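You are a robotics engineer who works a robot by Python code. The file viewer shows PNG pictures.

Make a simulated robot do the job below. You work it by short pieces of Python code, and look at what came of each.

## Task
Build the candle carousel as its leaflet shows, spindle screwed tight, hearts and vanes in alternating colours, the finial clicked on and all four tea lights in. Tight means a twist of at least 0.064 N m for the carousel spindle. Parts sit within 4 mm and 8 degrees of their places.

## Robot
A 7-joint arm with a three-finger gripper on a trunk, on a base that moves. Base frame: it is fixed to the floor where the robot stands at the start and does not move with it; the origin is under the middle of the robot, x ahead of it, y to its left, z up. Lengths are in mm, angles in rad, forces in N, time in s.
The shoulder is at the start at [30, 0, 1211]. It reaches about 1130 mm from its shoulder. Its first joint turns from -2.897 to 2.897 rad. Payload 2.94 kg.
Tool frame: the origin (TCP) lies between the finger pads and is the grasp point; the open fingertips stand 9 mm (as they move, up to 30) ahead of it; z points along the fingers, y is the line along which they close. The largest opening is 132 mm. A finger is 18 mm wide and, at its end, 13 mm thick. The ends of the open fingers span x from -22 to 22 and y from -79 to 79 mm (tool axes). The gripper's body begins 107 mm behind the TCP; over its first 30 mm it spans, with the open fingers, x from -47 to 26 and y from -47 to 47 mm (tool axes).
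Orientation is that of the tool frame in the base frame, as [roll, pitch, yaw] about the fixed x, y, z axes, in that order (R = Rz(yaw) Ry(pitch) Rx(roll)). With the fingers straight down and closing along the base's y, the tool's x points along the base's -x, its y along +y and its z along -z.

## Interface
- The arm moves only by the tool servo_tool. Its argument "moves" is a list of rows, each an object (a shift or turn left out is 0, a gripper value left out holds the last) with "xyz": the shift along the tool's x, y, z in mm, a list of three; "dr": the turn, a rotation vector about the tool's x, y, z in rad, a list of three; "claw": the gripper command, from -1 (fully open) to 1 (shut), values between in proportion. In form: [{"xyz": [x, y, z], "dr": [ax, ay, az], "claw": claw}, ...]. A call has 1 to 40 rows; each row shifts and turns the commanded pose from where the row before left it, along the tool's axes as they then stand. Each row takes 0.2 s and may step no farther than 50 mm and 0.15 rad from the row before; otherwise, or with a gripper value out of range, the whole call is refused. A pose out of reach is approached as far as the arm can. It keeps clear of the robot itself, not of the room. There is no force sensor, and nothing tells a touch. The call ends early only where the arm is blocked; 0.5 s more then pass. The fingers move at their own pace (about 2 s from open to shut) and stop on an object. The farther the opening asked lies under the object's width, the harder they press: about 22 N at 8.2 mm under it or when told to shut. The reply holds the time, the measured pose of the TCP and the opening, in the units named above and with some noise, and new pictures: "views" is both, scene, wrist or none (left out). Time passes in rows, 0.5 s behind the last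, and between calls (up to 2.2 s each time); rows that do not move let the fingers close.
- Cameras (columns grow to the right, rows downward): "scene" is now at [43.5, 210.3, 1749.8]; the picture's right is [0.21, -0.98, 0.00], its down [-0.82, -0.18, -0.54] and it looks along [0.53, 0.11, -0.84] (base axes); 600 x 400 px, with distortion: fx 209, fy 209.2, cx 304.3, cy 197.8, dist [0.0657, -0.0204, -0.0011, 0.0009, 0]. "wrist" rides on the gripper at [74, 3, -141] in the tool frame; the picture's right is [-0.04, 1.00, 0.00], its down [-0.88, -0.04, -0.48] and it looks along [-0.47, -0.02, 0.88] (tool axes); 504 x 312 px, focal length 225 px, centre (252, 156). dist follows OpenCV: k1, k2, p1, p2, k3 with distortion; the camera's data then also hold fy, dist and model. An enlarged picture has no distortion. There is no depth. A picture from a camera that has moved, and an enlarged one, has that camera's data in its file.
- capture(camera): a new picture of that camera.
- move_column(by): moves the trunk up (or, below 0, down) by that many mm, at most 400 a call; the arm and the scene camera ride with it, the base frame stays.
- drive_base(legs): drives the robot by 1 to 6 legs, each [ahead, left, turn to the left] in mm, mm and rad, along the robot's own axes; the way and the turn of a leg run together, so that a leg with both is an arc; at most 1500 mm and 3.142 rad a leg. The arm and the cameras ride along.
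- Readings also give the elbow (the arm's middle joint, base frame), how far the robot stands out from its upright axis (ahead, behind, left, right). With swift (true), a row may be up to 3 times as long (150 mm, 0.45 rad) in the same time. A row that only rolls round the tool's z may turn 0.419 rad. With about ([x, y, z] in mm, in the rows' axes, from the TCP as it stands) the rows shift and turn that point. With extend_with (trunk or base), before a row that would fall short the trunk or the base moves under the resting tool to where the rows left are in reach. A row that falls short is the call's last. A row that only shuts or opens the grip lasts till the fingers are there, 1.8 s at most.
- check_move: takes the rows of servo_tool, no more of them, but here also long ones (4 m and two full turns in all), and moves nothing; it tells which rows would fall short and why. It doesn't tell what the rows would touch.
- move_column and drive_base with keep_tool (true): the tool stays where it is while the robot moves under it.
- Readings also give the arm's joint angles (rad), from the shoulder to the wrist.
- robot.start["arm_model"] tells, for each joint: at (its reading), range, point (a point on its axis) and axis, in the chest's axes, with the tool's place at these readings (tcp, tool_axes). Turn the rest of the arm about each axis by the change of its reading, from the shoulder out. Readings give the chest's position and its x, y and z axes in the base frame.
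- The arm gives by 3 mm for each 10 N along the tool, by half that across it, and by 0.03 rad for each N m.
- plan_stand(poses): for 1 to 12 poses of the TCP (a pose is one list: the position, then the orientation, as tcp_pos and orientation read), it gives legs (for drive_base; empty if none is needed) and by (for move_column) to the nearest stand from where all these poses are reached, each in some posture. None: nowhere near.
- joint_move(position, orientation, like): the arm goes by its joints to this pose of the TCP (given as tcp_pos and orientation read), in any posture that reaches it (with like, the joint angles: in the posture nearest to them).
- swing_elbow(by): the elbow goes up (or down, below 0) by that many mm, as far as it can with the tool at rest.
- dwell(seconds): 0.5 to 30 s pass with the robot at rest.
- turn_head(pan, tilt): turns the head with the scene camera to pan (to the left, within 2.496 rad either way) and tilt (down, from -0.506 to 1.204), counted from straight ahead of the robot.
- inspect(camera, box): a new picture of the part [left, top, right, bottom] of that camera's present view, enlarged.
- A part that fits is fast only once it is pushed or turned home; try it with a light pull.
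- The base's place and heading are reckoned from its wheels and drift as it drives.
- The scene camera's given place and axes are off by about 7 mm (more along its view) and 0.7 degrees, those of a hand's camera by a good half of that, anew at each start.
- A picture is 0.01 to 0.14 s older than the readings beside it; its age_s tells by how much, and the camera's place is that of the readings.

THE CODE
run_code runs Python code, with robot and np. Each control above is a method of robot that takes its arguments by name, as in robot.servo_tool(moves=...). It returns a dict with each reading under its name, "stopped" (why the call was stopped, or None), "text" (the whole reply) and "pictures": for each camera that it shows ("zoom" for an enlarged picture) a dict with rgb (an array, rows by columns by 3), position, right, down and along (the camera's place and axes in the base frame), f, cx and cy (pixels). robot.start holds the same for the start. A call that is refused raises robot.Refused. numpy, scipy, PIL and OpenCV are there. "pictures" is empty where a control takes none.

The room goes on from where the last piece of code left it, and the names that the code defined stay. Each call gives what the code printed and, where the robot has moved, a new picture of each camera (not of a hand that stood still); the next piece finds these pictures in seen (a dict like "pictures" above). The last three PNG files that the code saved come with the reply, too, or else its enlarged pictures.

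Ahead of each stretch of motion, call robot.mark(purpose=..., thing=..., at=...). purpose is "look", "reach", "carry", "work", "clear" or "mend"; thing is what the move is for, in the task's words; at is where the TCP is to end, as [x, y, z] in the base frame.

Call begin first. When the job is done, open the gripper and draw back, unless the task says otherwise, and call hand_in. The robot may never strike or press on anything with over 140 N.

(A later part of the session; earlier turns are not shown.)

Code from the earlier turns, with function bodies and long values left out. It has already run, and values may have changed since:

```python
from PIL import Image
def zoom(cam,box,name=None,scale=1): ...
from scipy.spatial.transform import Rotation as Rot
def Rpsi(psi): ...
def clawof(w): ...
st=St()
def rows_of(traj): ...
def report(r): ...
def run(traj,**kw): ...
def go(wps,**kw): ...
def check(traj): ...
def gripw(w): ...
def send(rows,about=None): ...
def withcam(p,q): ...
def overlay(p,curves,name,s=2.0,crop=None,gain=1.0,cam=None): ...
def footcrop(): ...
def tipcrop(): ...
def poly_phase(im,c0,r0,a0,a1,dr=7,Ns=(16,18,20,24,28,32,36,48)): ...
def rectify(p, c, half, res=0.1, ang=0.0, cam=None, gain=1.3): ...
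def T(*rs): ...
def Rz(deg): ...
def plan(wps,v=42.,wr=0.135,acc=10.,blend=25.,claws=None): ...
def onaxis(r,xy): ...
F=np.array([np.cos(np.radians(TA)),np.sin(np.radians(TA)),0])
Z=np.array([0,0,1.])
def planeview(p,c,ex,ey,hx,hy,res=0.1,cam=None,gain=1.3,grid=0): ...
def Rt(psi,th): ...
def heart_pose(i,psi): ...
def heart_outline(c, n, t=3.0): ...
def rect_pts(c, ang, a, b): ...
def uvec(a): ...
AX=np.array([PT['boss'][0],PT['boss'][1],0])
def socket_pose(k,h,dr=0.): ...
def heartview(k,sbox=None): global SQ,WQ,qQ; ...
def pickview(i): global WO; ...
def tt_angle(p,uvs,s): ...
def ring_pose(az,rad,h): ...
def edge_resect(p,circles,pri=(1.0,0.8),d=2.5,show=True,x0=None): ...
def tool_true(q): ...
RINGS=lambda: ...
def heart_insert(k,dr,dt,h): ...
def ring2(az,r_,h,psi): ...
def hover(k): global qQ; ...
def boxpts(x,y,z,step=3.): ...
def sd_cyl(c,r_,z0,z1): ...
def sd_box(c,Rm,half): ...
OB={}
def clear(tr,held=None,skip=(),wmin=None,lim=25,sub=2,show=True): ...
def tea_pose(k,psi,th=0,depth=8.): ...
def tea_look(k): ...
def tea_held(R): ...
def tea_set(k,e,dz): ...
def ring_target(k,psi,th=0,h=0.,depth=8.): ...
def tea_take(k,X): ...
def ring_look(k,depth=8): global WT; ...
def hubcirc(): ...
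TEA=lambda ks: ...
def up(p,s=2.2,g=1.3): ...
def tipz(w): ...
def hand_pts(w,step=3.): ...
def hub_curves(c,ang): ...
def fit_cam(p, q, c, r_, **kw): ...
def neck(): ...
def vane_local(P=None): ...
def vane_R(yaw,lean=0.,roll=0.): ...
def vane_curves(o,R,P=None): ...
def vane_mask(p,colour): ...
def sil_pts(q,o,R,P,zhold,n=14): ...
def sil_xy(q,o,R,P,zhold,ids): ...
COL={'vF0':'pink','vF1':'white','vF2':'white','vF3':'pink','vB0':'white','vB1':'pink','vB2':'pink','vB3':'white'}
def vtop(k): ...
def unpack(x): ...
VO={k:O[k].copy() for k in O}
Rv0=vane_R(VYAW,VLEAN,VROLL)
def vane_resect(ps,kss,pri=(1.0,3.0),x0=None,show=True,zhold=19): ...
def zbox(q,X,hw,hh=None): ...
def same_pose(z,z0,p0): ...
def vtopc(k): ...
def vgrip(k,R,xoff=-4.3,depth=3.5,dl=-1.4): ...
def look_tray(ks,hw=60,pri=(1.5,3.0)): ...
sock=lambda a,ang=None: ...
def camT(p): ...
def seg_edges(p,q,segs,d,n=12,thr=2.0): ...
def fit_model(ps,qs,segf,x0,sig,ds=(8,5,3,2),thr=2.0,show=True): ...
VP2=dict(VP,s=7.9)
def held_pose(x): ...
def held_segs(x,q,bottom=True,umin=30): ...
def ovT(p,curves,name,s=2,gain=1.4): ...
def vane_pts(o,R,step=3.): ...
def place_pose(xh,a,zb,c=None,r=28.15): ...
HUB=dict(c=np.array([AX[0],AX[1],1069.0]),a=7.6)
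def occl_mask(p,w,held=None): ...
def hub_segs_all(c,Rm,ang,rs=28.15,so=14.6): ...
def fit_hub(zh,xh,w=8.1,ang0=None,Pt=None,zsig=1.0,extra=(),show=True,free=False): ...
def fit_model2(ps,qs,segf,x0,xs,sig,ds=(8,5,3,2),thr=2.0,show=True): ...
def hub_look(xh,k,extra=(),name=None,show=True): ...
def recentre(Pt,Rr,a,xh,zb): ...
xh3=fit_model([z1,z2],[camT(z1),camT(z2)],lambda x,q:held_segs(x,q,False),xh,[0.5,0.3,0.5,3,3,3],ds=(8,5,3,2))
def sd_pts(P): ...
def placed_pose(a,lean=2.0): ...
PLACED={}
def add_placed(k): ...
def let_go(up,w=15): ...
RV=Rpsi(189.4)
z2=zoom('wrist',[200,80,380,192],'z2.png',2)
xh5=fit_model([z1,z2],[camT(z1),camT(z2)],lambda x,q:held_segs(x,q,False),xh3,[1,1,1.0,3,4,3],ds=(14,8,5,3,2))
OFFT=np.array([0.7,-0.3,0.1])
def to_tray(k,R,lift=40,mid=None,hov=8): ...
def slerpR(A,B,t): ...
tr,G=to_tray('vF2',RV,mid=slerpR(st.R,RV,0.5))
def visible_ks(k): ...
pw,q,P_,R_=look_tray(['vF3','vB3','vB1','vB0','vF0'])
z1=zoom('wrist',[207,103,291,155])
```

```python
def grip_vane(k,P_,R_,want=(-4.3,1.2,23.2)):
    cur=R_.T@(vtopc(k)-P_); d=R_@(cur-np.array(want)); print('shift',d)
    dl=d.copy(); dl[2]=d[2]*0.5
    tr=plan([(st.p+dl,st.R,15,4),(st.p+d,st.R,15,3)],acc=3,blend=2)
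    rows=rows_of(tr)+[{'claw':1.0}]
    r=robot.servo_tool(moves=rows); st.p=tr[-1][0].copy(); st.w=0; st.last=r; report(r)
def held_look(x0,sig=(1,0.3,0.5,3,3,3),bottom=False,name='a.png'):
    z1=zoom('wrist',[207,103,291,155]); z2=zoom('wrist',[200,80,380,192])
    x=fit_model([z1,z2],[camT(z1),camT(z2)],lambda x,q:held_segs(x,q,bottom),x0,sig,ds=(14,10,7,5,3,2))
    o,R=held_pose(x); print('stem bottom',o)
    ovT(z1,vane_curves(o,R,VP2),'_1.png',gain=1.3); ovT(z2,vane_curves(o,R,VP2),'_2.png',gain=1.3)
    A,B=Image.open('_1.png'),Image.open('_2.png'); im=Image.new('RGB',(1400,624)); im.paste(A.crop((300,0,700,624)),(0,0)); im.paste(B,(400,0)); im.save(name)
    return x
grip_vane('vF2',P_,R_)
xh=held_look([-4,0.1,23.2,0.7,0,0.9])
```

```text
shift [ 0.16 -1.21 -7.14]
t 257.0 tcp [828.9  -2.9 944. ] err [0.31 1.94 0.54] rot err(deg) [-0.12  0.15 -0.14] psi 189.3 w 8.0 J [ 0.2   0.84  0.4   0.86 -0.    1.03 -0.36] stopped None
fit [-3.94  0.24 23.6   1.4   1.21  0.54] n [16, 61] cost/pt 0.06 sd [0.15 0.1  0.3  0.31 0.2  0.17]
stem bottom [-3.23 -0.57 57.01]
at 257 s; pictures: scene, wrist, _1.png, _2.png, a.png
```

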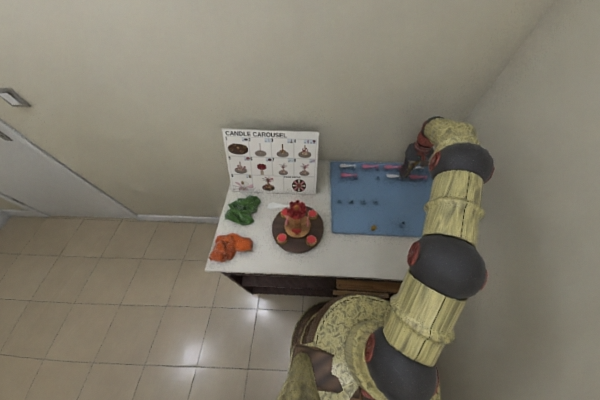

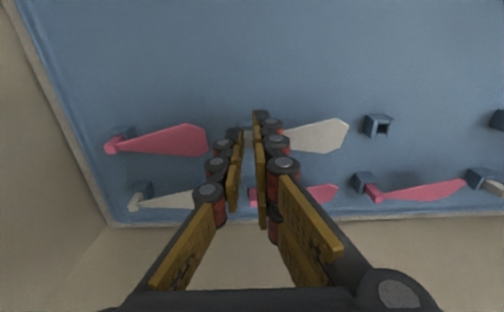

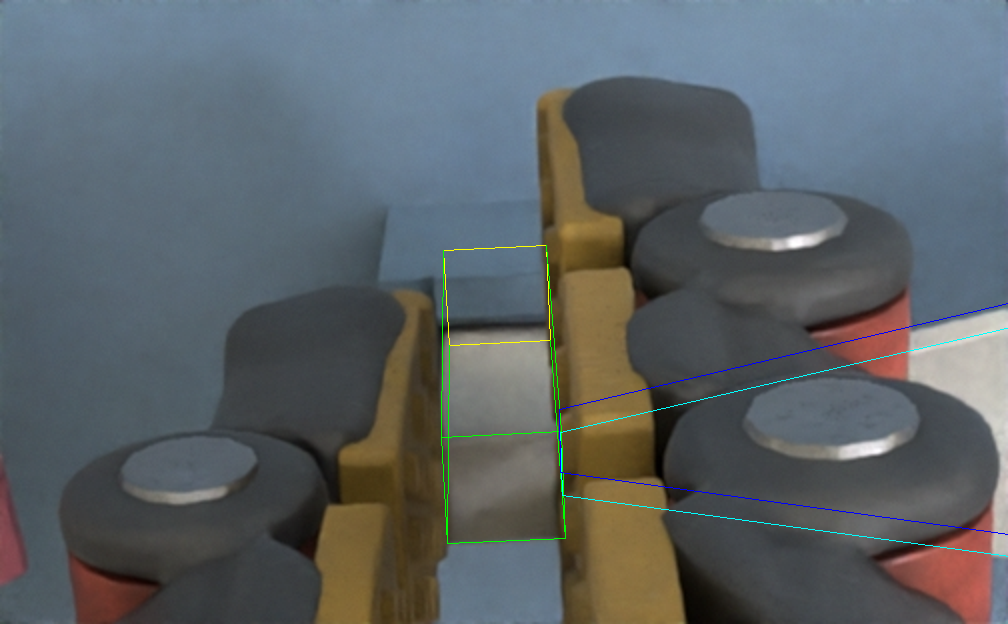

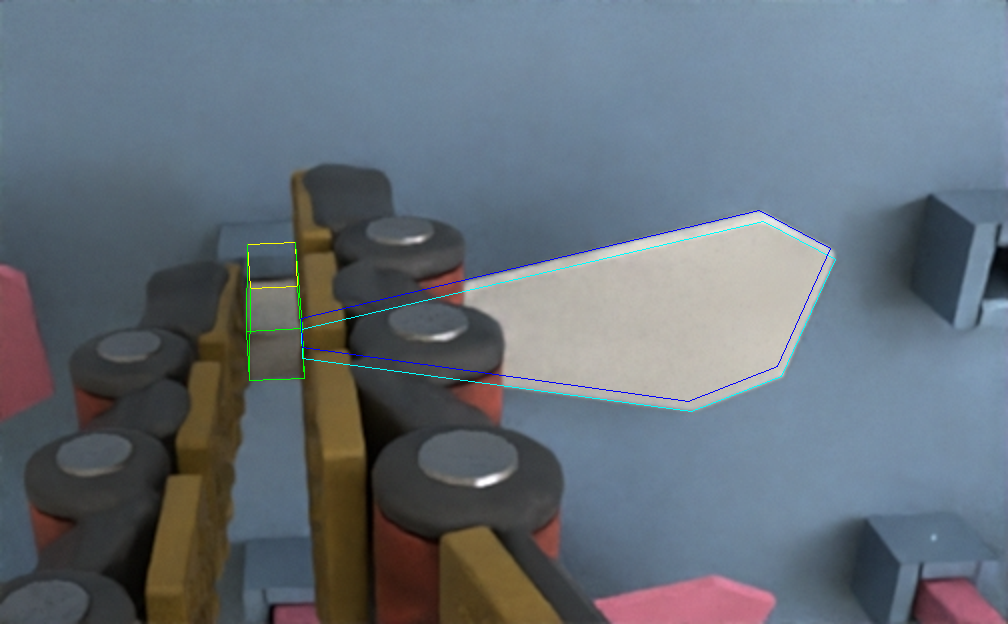

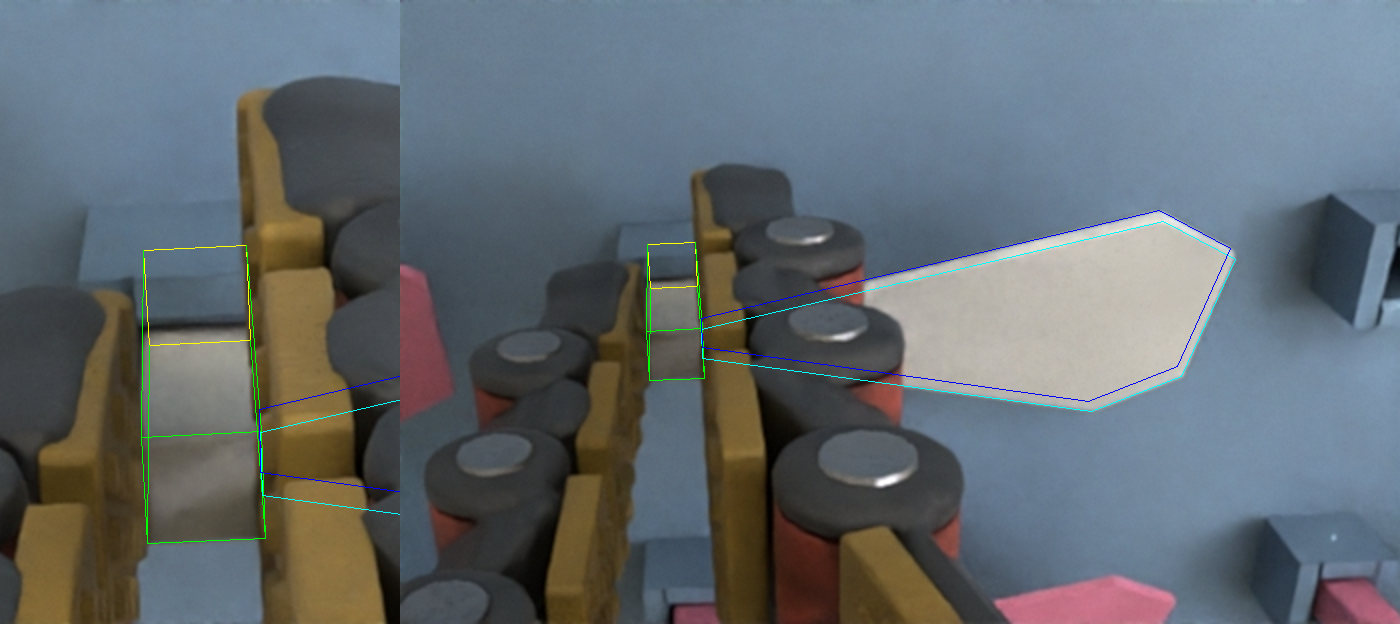

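```python
OFFH=np.array([0.8,0.8,-1.8])
def psi_of(R): return np.degrees(np.arctan2(R[1,0],R[0,0]))
def carry_plan(xh,k,dpsi,hov=5.0,zc=1172,off=None):
    a=HUB['a']+45*k; Pp,Rp=place_pose(xh,a,1069+hov,r=HUB['rs']); Pp=Pp-(OFFH if off is None else off)
    R0=st.R; Rb=Rz(-dpsi)@Rp   # the end attitude without the turn
    Rm=lambda t:Rz(dpsi*t)@slerpR(R0,Rb,t)
    top=st.p+Z*60; m=np.r_[Pp[:2]+(st.p[:2]-Pp[:2])*0.35,zc]
    robot.mark(purpose='carry',thing=CUR+' vane',at=[float(v) for v in Pp-Z*(16+hov)])
    return plan([(top,R0,0,25),(m,Rm(0.68),0),(Pp+Z*42,Rp,0),(Pp,Rp,0,12)],blend=[35,80,25],acc=8),Pp,Rp
CUR='white'; OB.pop('vF2'); k=6
tr,Pp,Rp=carry_plan(xh,k,179.1)
H=vane_pts(*held_pose(xh)); c=clear(tr,held=H); print(check(tr)['text']); print(Pp,psi_of(Rp))
print([round(psi_of(t[1])%360) for t in tr])
```

```text
rows 35 clearance {'tray': (2.2, 0), 'hubp': (4.5, 34), 'tube': (14.9, 34), 'vF3': (20.9, 0), 'vB2': (23.0, 1)}
every row is in reach
every row is in reach
[ 465.7   426.05 1132.73] 9.021373635484741
[189, 189, 189, 189, 193, 197, 203, 210, 218, 225, 233, 240, 248, 256, 263, 271, 278, 286, 294, 301, 309, 316, 324, 332, 339, 347, 354, 360, 4, 7, 9, 9, 9, 9, 9]
at 257 s; pictures: scene, wrist
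```

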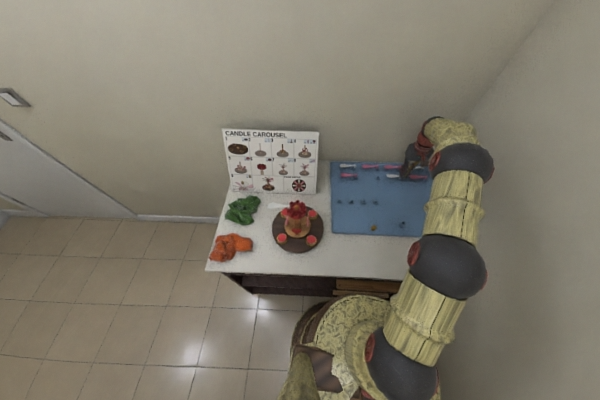

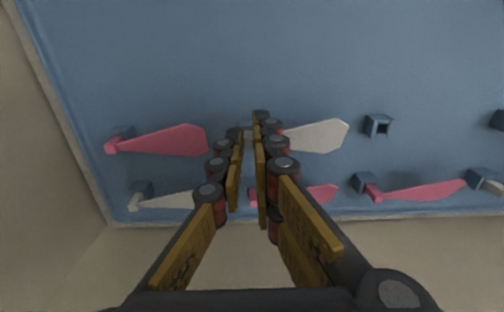

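```python
run(tr)
def placed_polys():
    out=[]
    for k in PLACED:
        o,R=placed_pose(HUB['a']+45*k,3.5); s,b=vane_local(dict(VP2,s=9)); out+=[s[:,:]@R.T+o,b@R.T+o]
        out[-2]=np.where(np.arange(8)[:,None]<4,out[-2]+Z*15,out[-2])
    return out
import os
def held_look(x0,sig=(1,0.3,0.5,3,3,3),bottom=False,name='a.png',ds=(14,10,7,5,3,2)):
    z1=zoom('wrist',[207,103,291,155]); z2=zoom('wrist',[200,80,380,192])
    x=fit_model([z1,z2],[camT(z1),camT(z2)],lambda x,q:held_segs(x,q,bottom),x0,sig,ds=ds)
    o,R=held_pose(x); print('stem bottom',o)
    ovT(z1,vane_curves(o,R,VP2),'_1.png',gain=1.2); ovT(z2,vane_curves(o,R,VP2),'_2.png',gain=1.2)
    A,B=Image.open('_1.png').copy(),Image.open('_2.png').copy(); os.remove('_1.png'); os.remove('_2.png')
    im=Image.new('RGB',(1400,624)); im.paste(A.crop((300,0,700,624)),(0,0)); im.paste(B,(400,0)); im.save(name)
    return x
xa=held_look(xh,sig=(0.5,0.3,0.3,2,2,2),bottom=False,ds=(8,5,3,2),name='b.png')
xb=held_look(xa,sig=(0.5,0.3,0.3,2,2,2),bottom=True,ds=(8,5,3,2),name='b.png')
xh=(xa+xb)/2
Pt,Rr,a,e=hub_look(xh,k,extra=placed_polys(),name='a.png')
```

```text
t 264.5 tcp [ 465.4  430.9 1132.9] err [-0.3   4.85  0.17] rot err(deg) [-0.05 -0.13 -0.2 ] psi 8.8 w 8.0 J [-0.62 -0.09  0.6   1.67 -0.02  0.98 -2.67] stopped None
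fit [-3.86  0.27 23.69  0.17  1.4   1.14] n [20, 58] cost/pt 0.09 sd [0.11 0.09 0.22 0.29 0.22 0.15]
stem bottom [-3.04  0.18 57.11]
fit [-4.71  0.3  23.83  0.22  0.89  0.38] n [26, 60] cost/pt 0.10 sd [0.09 0.12 0.18 0.28 0.11 0.15]
stem bottom [-4.2   0.17 57.25]
fit [ 0.19  0.27 -1.82  8.53 28.33 14.66] n [167] cost/pt 0.09 sd [0.1  0.04 0.28 0.06 0.03 0.02]
tool [ 463.74  428.48 1130.84] minus cmd [-1.96  2.43 -1.89] hub angle 8.53 | stem end - socket [-2.96  0.82  4.76] vane rot [-1.23 -0.22 -0.49]
at 264 s; pictures: scene, wrist, b.png, a.png
```

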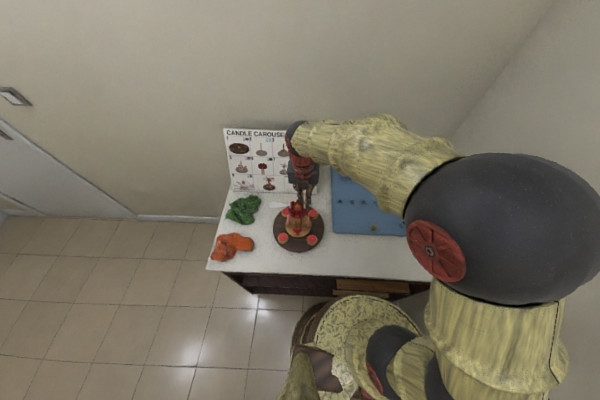

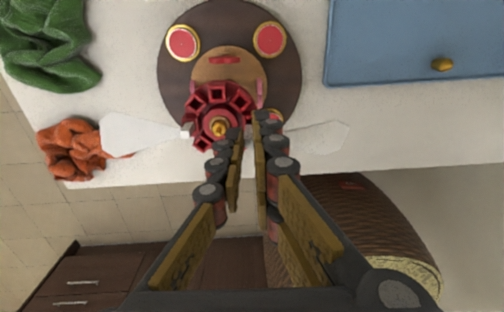

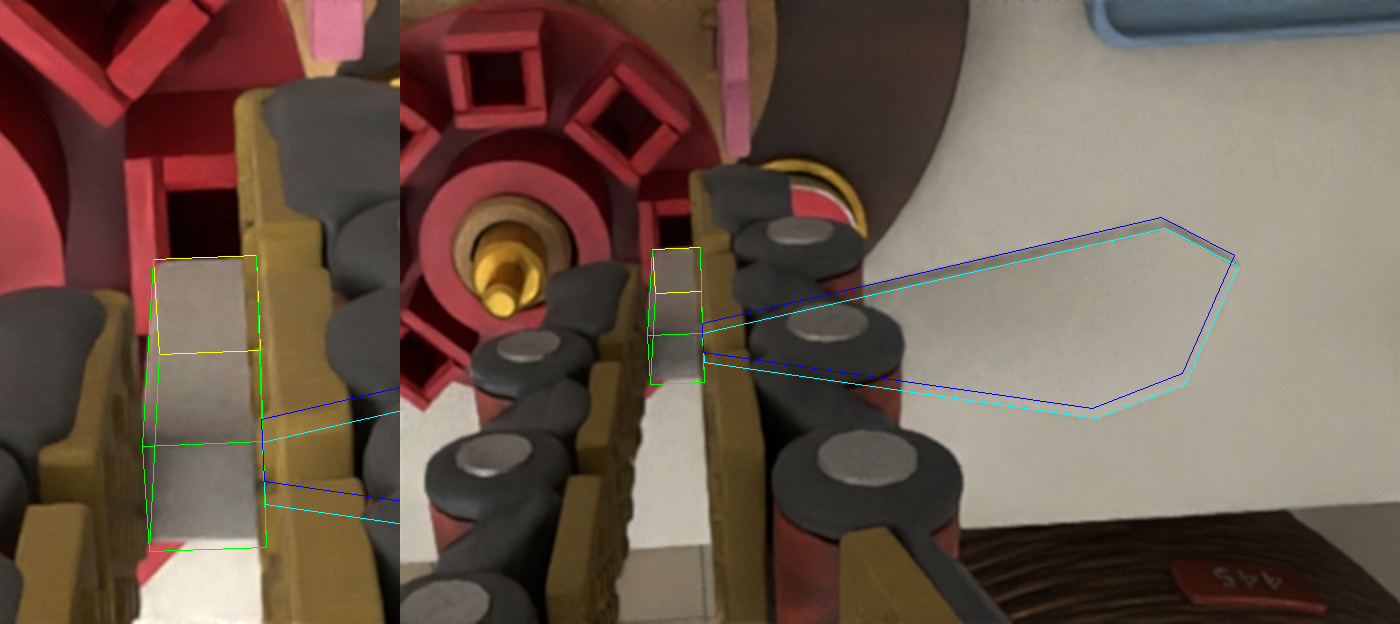

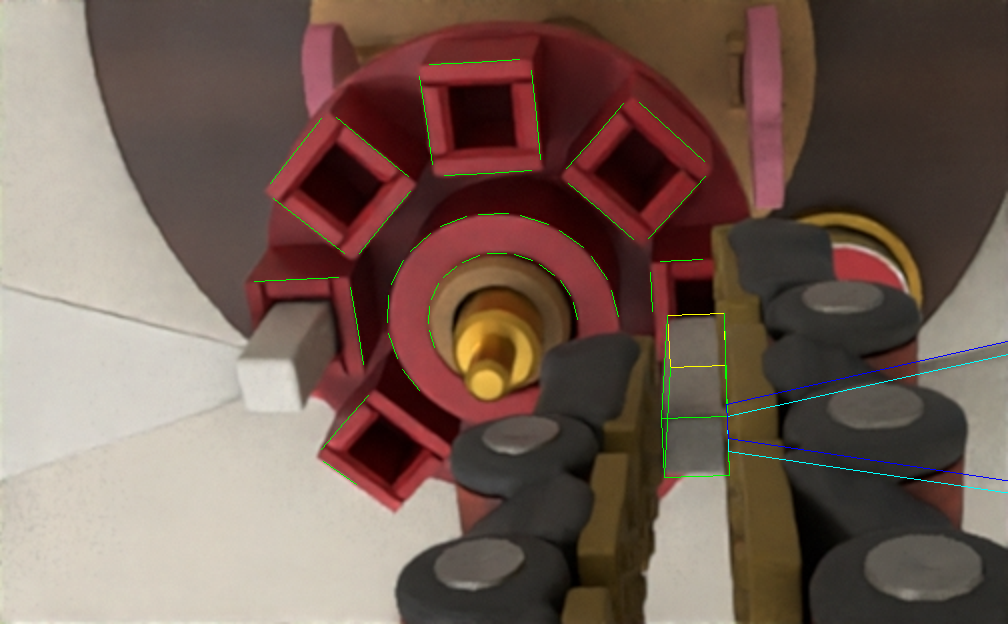

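```python
def to_mouth(Pt,Rr,a,xh,zb=1069.6):
    Pc,Rc=recentre(Pt,Rr,a,xh,zb); d=Pc-st.p; print('shift',d)
    tr=plan([(Pc-Z*d[2]*0.45,Rc,0,3),(Pc,Rc,0,2)],acc=2,blend=1); run(tr)
to_mouth(Pt,Rr,a,xh)
Pt,Rr,a,e=hub_look(xh,k,extra=placed_polys(),name='a.png')
z1=zoom('wrist',[207,103,291,155],'z.png',2)
```

```text
shift [ 3.17 -2.01 -4.14]
t 266.3 tcp [ 470.7  426.8 1127.3] err [ 1.83  2.76 -1.28] rot err(deg) [-0.18 -0.   -0.37] psi 9.2 w 8.0 J [-0.6  -0.08  0.61  1.67  0.01  0.97 -2.71] stopped None
fit [-0.8   0.2  -0.98  8.53 28.32 14.65] n [167] cost/pt 0.08 sd [0.11 0.05 0.27 0.07 0.03 0.02]
tool [ 468.13  424.73 1126.87] minus cmd [-0.74  0.69 -1.71] hub angle 8.53 | stem end - socket [ 1.08 -1.99  0.79] vane rot [-0.25  0.15 -0.13]
at 266 s; pictures: scene, wrist, a.png, z.png
```

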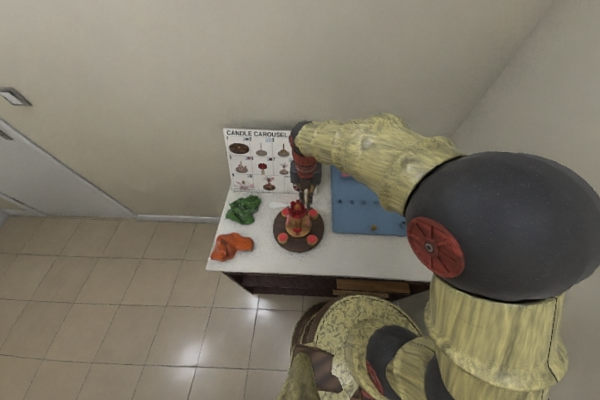

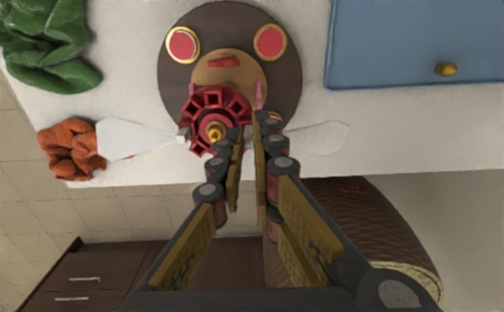

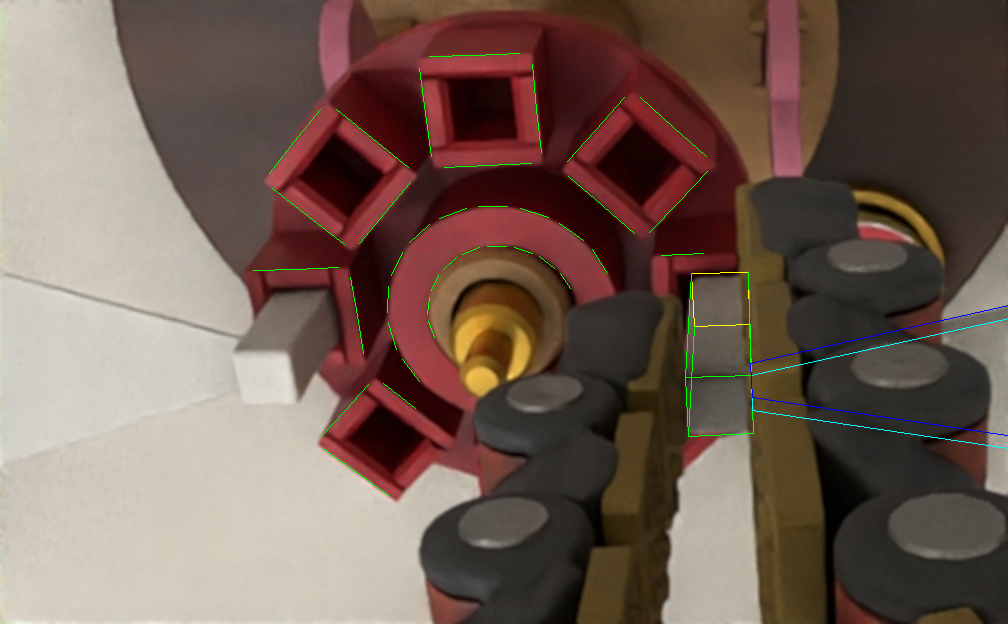

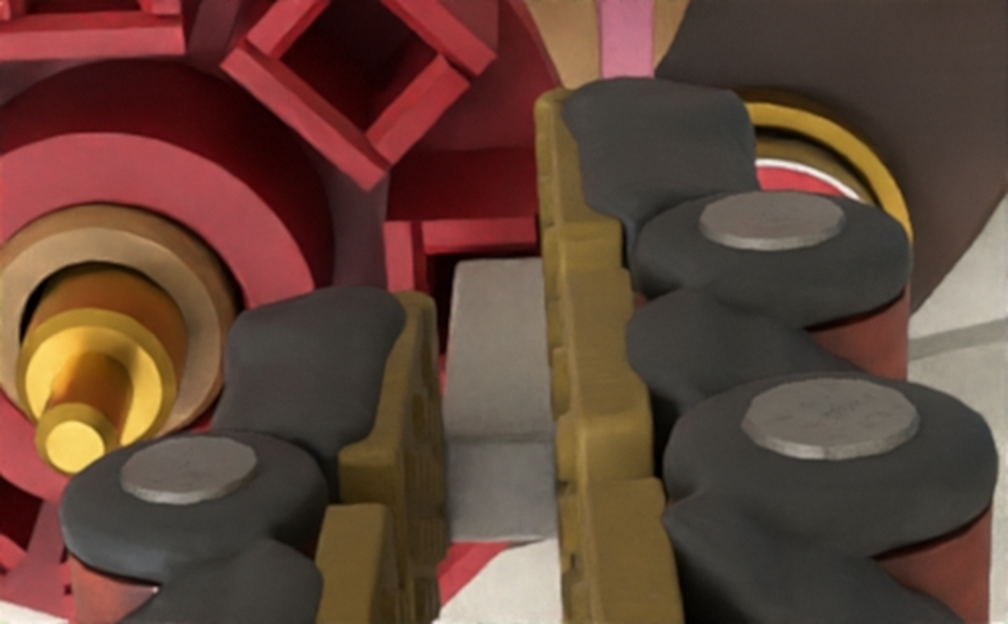

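```python
go([(st.p+np.array([-0.9,1.8,-0.2]),st.R,0,1.2)],acc=2)
Pt,Rr,a,e=hub_look(xh,k,extra=placed_polys())
z1=zoom('wrist',[207,103,291,155],'z.png',2)
```

```text
t 267.0 tcp [ 469.4  427.2 1128.1] err [ 1.43  1.36 -0.28] rot err(deg) [-0.18 -0.   -0.37] psi 9.2 w 8.0 J [-0.61 -0.08  0.61  1.67  0.    0.97 -2.7 ] stopped None
fit [ 0.75  0.92 -0.42  8.41 28.31 14.65] n [162] cost/pt 0.08 sd [0.11 0.05 0.28 0.07 0.03 0.02]
tool [ 467.36  425.79 1127.14] minus cmd [-0.6  -0.06 -1.25] hub angle 8.41 | stem end - socket [ 0.37 -0.93  1.06] vane rot [-0.27  0.15 -0.08]
at 267 s; pictures: scene, wrist, z.png
```

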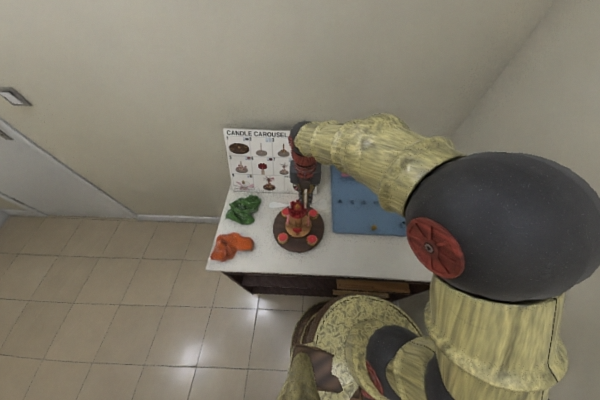

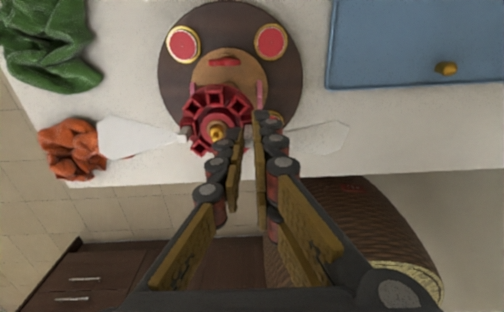

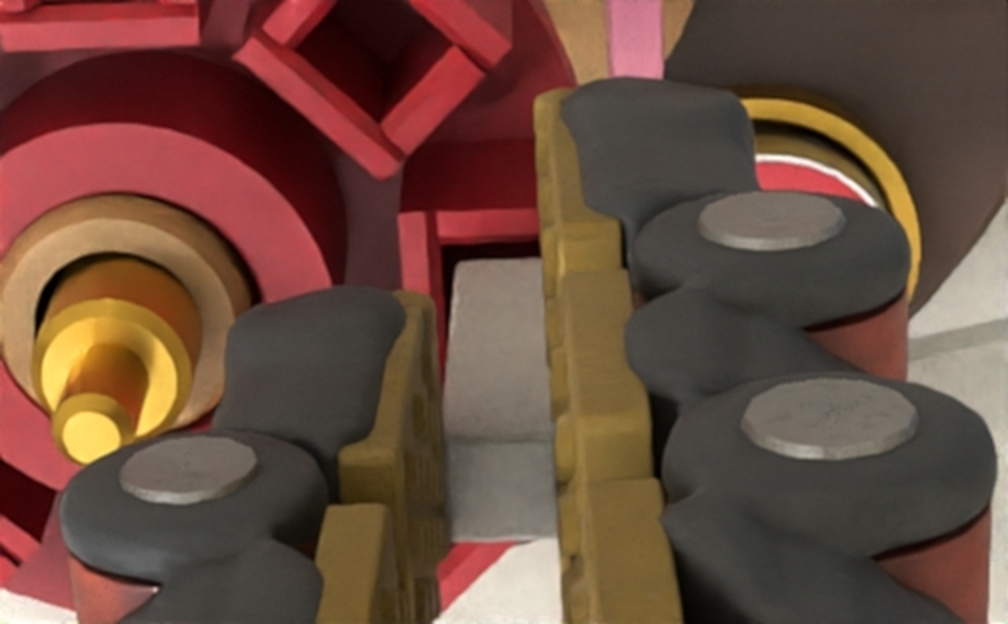

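```python
def insert(e,dxy=None,depth=16.4):
    d=np.r_[-0.7*e[:2],0] if dxy is None else np.r_[dxy,0]; dz=e[2]+depth
    tr=plan([(st.p+d-Z*1.0,st.R,0,2),(st.p+d-Z*5.5,st.R,0,2),(st.p+d-Z*dz,st.R,0,4)],acc=2,blend=0.5); run(tr)
insert(e)
xa=held_look(xh,sig=(0.5,0.3,0.5,3,3,3),ds=(8,5,3,2),name='b.png')
Pt,Rr,a,e=hub_look(xh,k,extra=placed_polys(),name='a.png')
```

```text
t 269.0 tcp [ 469.4  429.9 1111.3] err [1.69 3.4  0.37] rot err(deg) [-0.18 -0.   -0.37] psi 9.2 w 8.0 J [-0.61 -0.07  0.63  1.67  0.01  0.93 -2.7 ] stopped None
fit [-4.03  0.26 23.75  0.16  1.27  1.05] n [19, 53] cost/pt 0.08 sd [0.14 0.1  0.29 0.32 0.23 0.17]
stem bottom [-3.3   0.17 57.18]
fit [-0.19  0.74 -1.55  8.51 28.33 14.65] n [159] cost/pt 0.10 sd [0.11 0.04 0.26 0.07 0.03 0.02]
tool [ 466.76  426.98 1109.45] minus cmd [-0.95  0.49 -1.47] hub angle 8.51 | stem end - socket [ -0.31   0.2  -16.62] vane rot [-0.31  0.18 -0.09]
at 269 s; pictures: scene, wrist, b.png, a.png
```

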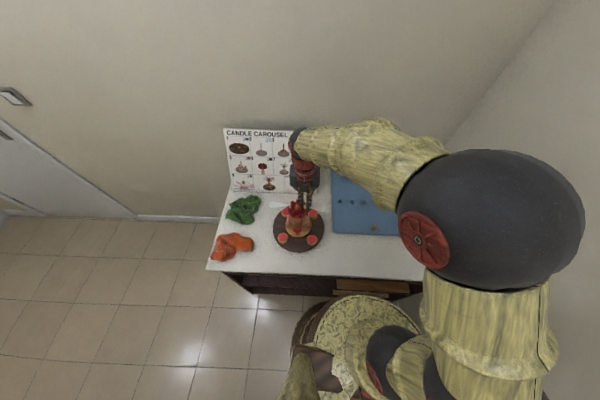

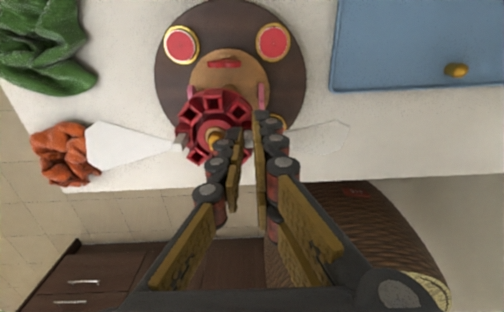

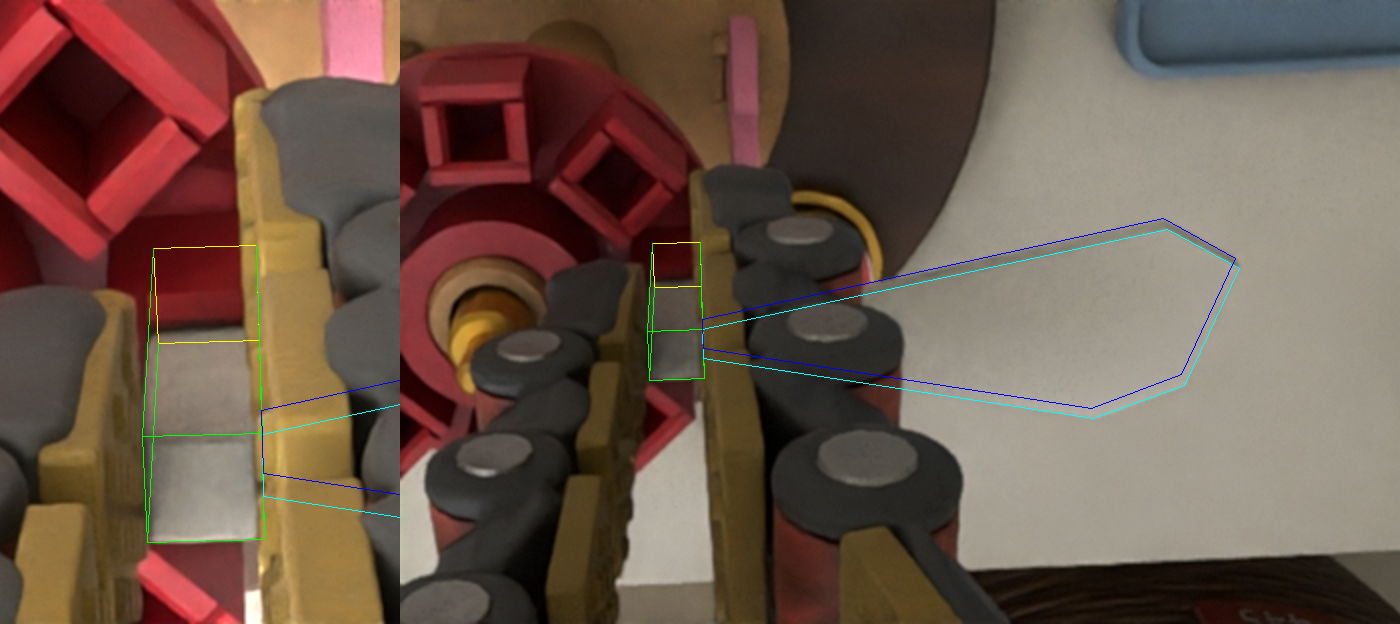

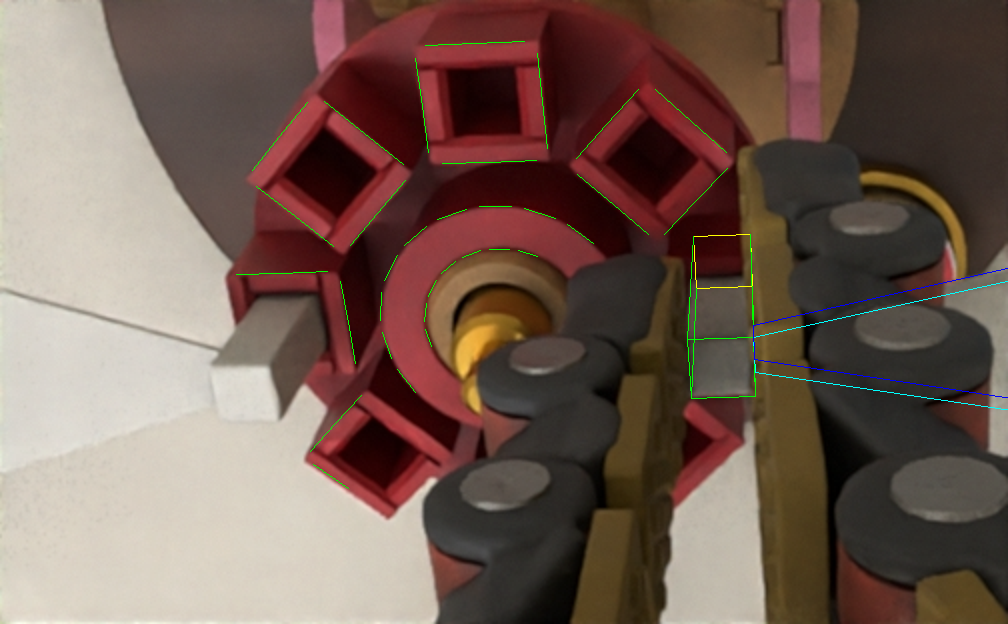

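```python
HUB['a']=a-45*k; add_placed(k)
OFFT=np.array([0.4,0.4,0.0])
def to_tray(k,R,dpsi,lift=40,hov=8,want=None,Gin=None):
    G=vgrip(k,R,dl=-1.2) if Gin is None else Gin; Gc=G-OFFT
    R0=st.R; Rb=Rz(-dpsi)@R; Rm=lambda t:Rz(dpsi*t)@slerpR(R0,Rb,t)
    top=st.p+Z*lift; m=top[:2]+(Gc[:2]-top[:2])*0.4
    return plan([(top,st.R,15,20),(np.r_[m,top[2]+5],Rm(0.38),15),(Gc+Z*60-F*8,R,15),(Gc+Z*hov,R,15,16)],blend=[22,90,35],acc=10),G
w0=st.w; st.w=15
tr,G=to_tray('vB0',RV,-179.8); c=clear(tr); print(check(tr)['text']); st.w=w0
print([round(psi_of(t[1])%360) for t in tr])
for kk,th in [('vB3',0),('vB3',6),('vB3',9),('vB3',12),('vB2',0),('vB2',3),('vF3',0)]:
    R=Rt(189.4,th); Gx=vgrip(kk,R); t2=tr[:-12]; 
    sp,sR=st.p.copy(),st.R.copy(); st.w=15; t3,_=to_tray(kk,R,-179.8,hov=-1); print(kk,th,check(t3)['text'][:300]); clear(t3,skip=[kk]); st.w=w0
```

```text
rows 33 clearance {'pv6': (2.2, 0), 'vB0': (3.8, 32), 'tube': (4.8, 0), 'wallB': (12.2, 32), 'vB1': (14.7, 32), 'hubp': (14.9, 0), 'vF0': (15.6, 32)}
every row is in reach
every row is in reach
[10, 10, 10, 6, 2, 356, 349, 341, 334, 326, 319, 311, 303, 296, 288, 280, 273, 265, 258, 250, 242, 235, 227, 219, 212, 204, 198, 193, 189, 189, 189, 189, 189]
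would fall short: row 30, 32 (row 30: the arm is stretched; short by 11.0 mm and 0.017 rad; no clear posture reaches the last pose from here; it does with the base 100.0 mm ahead and 0.0 to the left; it does with the tool turned by [0.087, -0.524, 0.0] rad about the base axes; with extend_with the robot looks for a place from which the rows are in reach)
vB3 0 would fall short: row 30, 32 (row 30: the arm is stretched; short by 11.0 mm and 0.017 rad; no clear posture reaches the last pose from here; it does with the base 100.0 mm ahead and 0.0 to the left; it does with the tool turned by [0.087, -0.524, 0.0] rad about the base axes; with extend_with the r
rows 34 clearance {'pv6': (2.2, 0), 'tube': (4.8, 0), 'wallR': (9.2, 31), 'wallB': (12.3, 33), 'vF3': (14.5, 32), 'hubp': (14.9, 0)}
every row is in reach
vB3 6 every row is in reach
rows 34 clearance {'pv6': (2.2, 0), 'tube': (4.8, 0), 'wallR': (9.2, 31), 'vF3': (14.6, 32), 'hubp': (14.9, 0)}
every row is in reach
vB3 9 every row is in reach
rows 34 clearance {'pv6': (2.2, 0), 'tube': (4.8, 0), 'wallR': (9.2, 31), 'vF3': (14.5, 33), 'hubp': (14.9, 0), 'tray': (24.8, 33)}
every row is in reach
vB3 12 every row is in reach
rows 34 clearance {'pv6': (2.2, 0), 'tube': (4.8, 0), 'wallR': (9.2, 31), 'vF3': (13.9, 33), 'hubp': (14.9, 0), 'tray': (23.4, 33)}
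every row is in reach
vB2 0 every row is in reach
rows 34 clearance {'pv6': (2.2, 0), 'tube': (4.8, 0), 'wallB': (12.3, 33), 'vB3': (13.8, 33), 'hubp': (14.9, 0)}
every row is in reach
vB2 3 every row is in reach
rows 34 clearance {'pv6': (2.2, 0), 'tube': (4.8, 0), 'vB3': (13.8, 33), 'hubp': (14.9, 0)}
every row is in reach
vF3 0 every row is in reach
rows 34 clearance {'pv6': (2.2, 0), 'tube': (4.8, 0), 'wallR': (9.3, 31), 'hubp': (14.9, 0), 'vB3': (24.7, 33)}
at 269 s; pictures: scene, wrist
```

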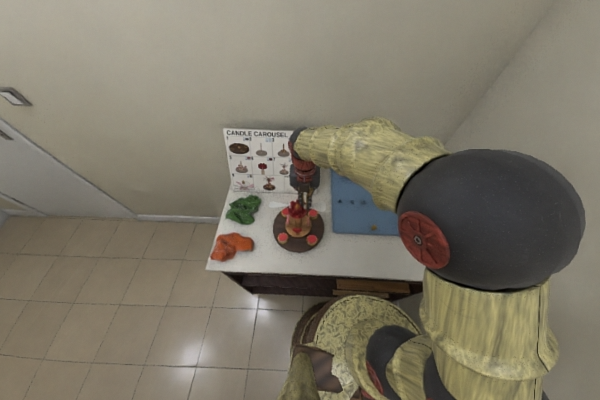

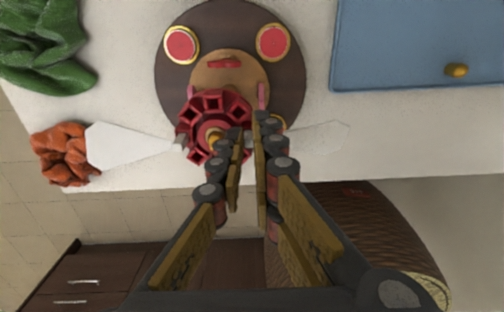

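```python
robot.mark(purpose='clear',thing='white vane',at=[float(v) for v in st.p+Z*40])
let_go(0.8)
kv='vB0'; Rg=Rt(189.4,2.5)
tr,G=to_tray(kv,Rg,-179.8); c=clear(tr); assert c.get('wallB',(99,))[0]>10
robot.mark(purpose='reach',thing='white vane',at=[float(v) for v in G])
run(tr)
pw,q,P_,R_=look_tray(['vB1','vB2','vF3'])
print('stem top in tool',R_.T@(vtopc(kv)-P_))
z1=zoom('wrist',[207,103,291,155]); overlay(z1,vane_curves(VO[kv],Rv0,VP2),'a.png',s=2,cam=q,gain=1.3)
zs=zoom('scene',[255,185,345,250],'s.png',2)
```

```text
t 270.0 tcp [ 469.3  429.7 1111.8] err [1.59 3.2  0.07] rot err(deg) [-0.3   0.04 -0.36] psi 9.2 w 15.0 J [-0.61 -0.07  0.63  1.67  0.    0.94 -2.7 ] stopped None
rows 33 clearance {'pv6': (2.5, 0), 'vB0': (3.0, 32), 'tube': (4.8, 0), 'vB1': (14.6, 32), 'vF0': (15.6, 32), 'hubp': (15.7, 0), 'wallB': (23.7, 32)}
t 277.1 tcp [853.4 234.6 952. ] err [2.11 2.56 1.51] rot err(deg) [-0.    0.15 -0.37] psi -171.0 w 15.0 J [-0.11  0.84  0.39  0.86  0.01  1.   -0.06] stopped None
vane resect [-0.83  2.74 -1.98 -0.72 -2.48  0.36] cost/pt 0.13 307
tool [853.16 231.5  951.42] minus cmd [ 1.87 -0.54  0.93] rot [ 0.09  0.02 -0.29]
stem top in tool [-2.62  2.34 31.93]
at 277 s; pictures: scene, wrist, a.png, s.png
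```

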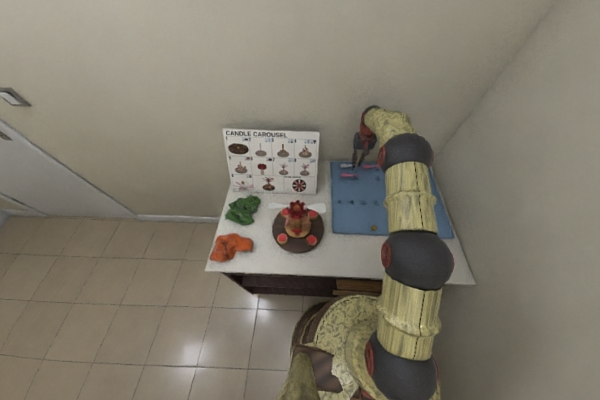

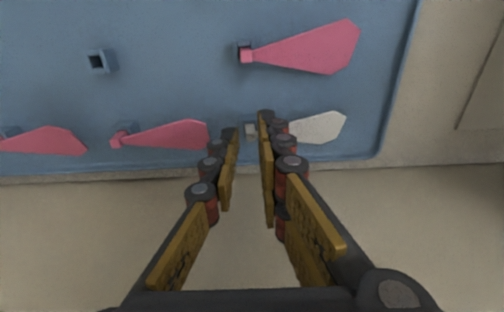

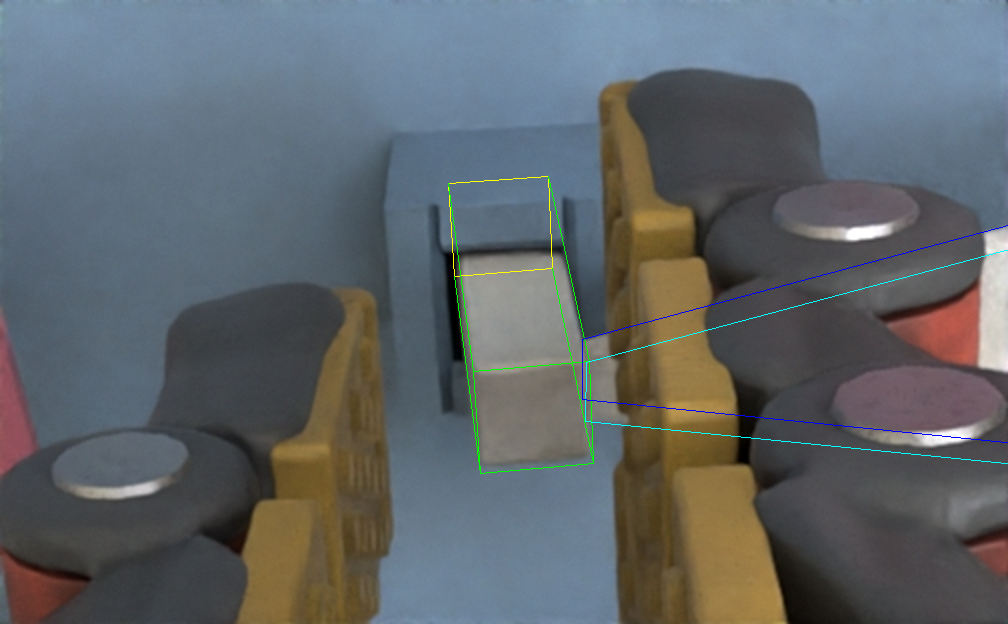

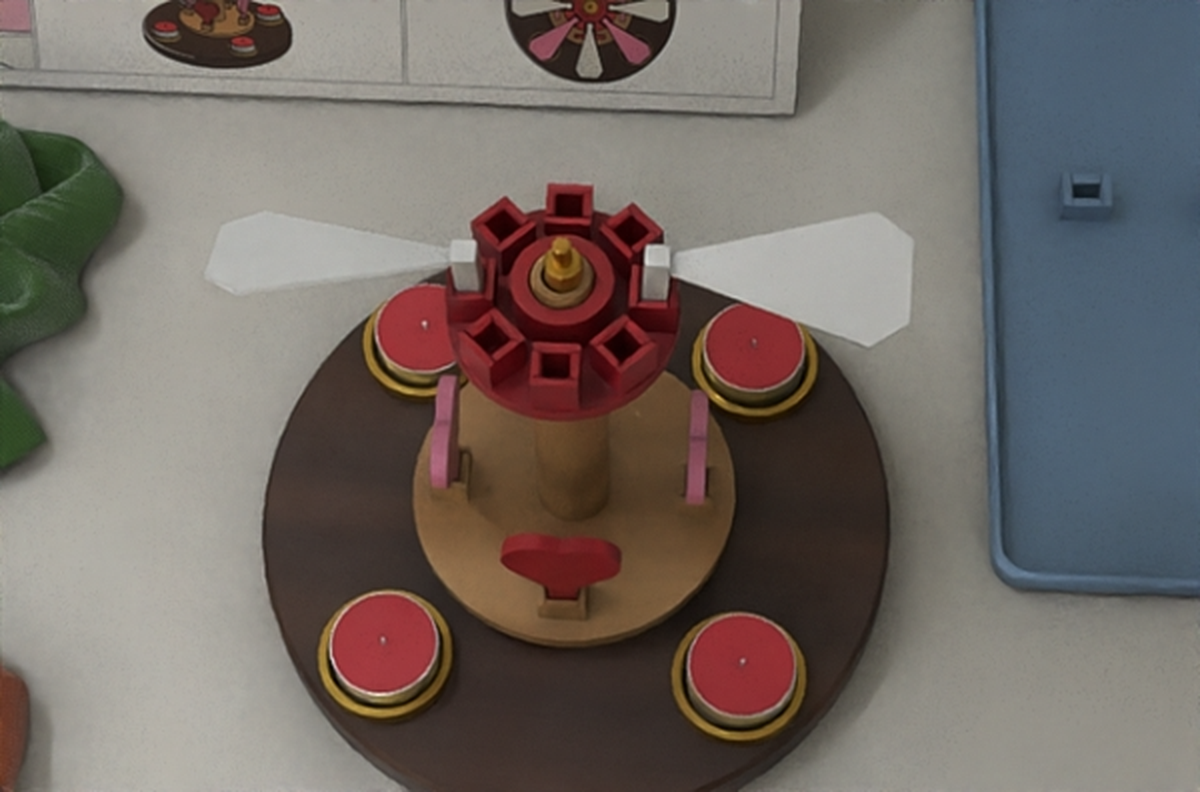

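```python
def down_on(k,P_,R_,want=(-4.3,1.2,23.1),trust=0.65):
    Pe=st.p+OFFT+trust*(P_-st.p-OFFT)
    cur=R_.T@(vtopc(k)-Pe); d=R_@(cur-np.array(want)); print('shift',d)
    dl=d.copy(); dl[2]=d[2]*0.5
    run(plan([(st.p+dl,st.R,15,4),(st.p+d,st.R,15,3)],acc=3,blend=2))
down_on(kv,P_,R_)
pw,q,P_,R_=look_tray(['vB1','vB2','vF0'])
print('stem top in tool',R_.T@(vtopc(kv)-P_))
z1=zoom('wrist',[207,103,291,155]); overlay(z1,vane_curves(VO[kv],Rv0,VP2),'a.png',s=2,cam=q,gain=1.3)
```

```text
shift [-0.95  0.6  -8.57]
t 278.1 tcp [850.9 233.3 943.3] err [0.56 0.65 1.38] rot err(deg) [ 0.07  0.16 -0.37] psi -171.0 w 15.0 J [-0.11  0.84  0.4   0.86  0.01  0.99 -0.06] stopped None
vane resect [-0.71  0.67 -0.42 -0.36 -1.83  0.75] cost/pt 0.18 288
tool [851.22 231.47 943.01] minus cmd [ 0.88 -1.17  1.09] rot [ 0.11  0.02 -0.32]
stem top in tool [-4.9   2.06 23.62]
at 278 s; pictures: scene, wrist, a.png
```

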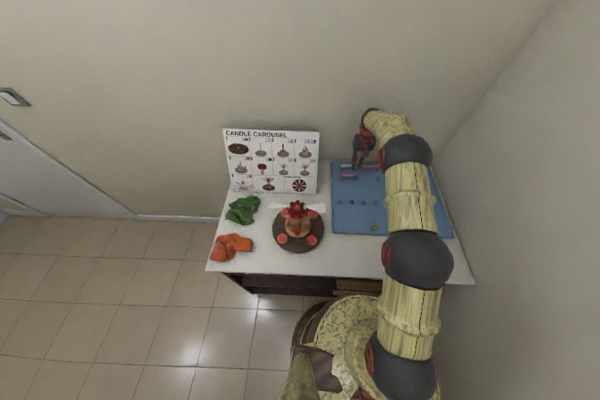

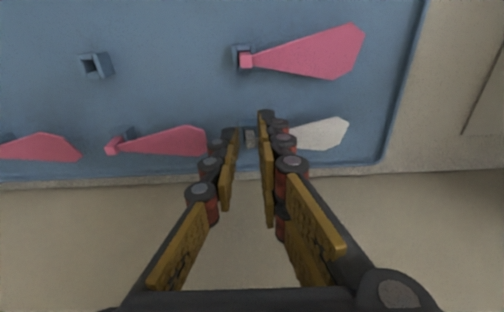

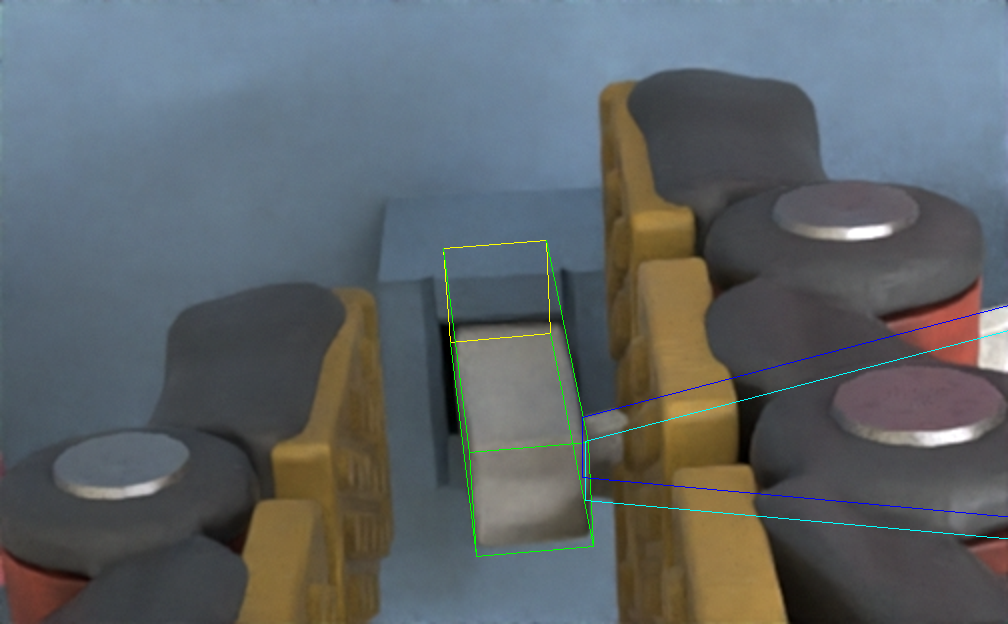

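```python
gripw(0)
xh=held_look([-4.5,0.2,23.6,0.7,2.5+1,0.9])
OB.pop(kv); k=0
def offh(psi): return np.array([0.03,0.6,-1.6])-0.8*uvec(psi)
tr,Pp,Rp=carry_plan(xh,k,-90.9,off=offh(98.5))
H=vane_pts(*held_pose(xh)); c=clear(tr,held=H); print(check(tr)['text']); print(Pp,psi_of(Rp))
print([round(psi_of(t[1])%360) for t in tr])
```

```text
t 279.1 tcp [850.8 234.8 942.4] err [0.46 2.15 0.48] rot err(deg) [-0.    0.15 -0.26] psi -170.9 w 7.9 J [-0.11  0.84  0.4   0.86  0.01  0.99 -0.06] stopped None
fit [-4.25  0.19 23.53  2.49  1.58  0.26] n [17, 60] cost/pt 0.05 sd [0.15 0.1  0.3  0.3  0.19 0.16]
stem bottom [-3.33 -1.26 56.91]
rows 24 clearance {'tray': (0.8, 0), 'hubp': (4.3, 23), 'tube': (14.1, 23), 'vF0': (14.3, 0), 'vB1': (22.4, 0), 'leaflet': (23.6, 10), 'wallB': (24.5, 0)}
every row is in reach
every row is in reach
[ 483.96  462.38 1132.4 ] 98.73200261704433
[189, 189, 189, 189, 186, 182, 177, 171, 163, 156, 148, 141, 133, 126, 118, 112, 107, 103, 100, 99, 99, 99, 99, 99]
at 279 s; pictures: scene, wrist, a.png
```

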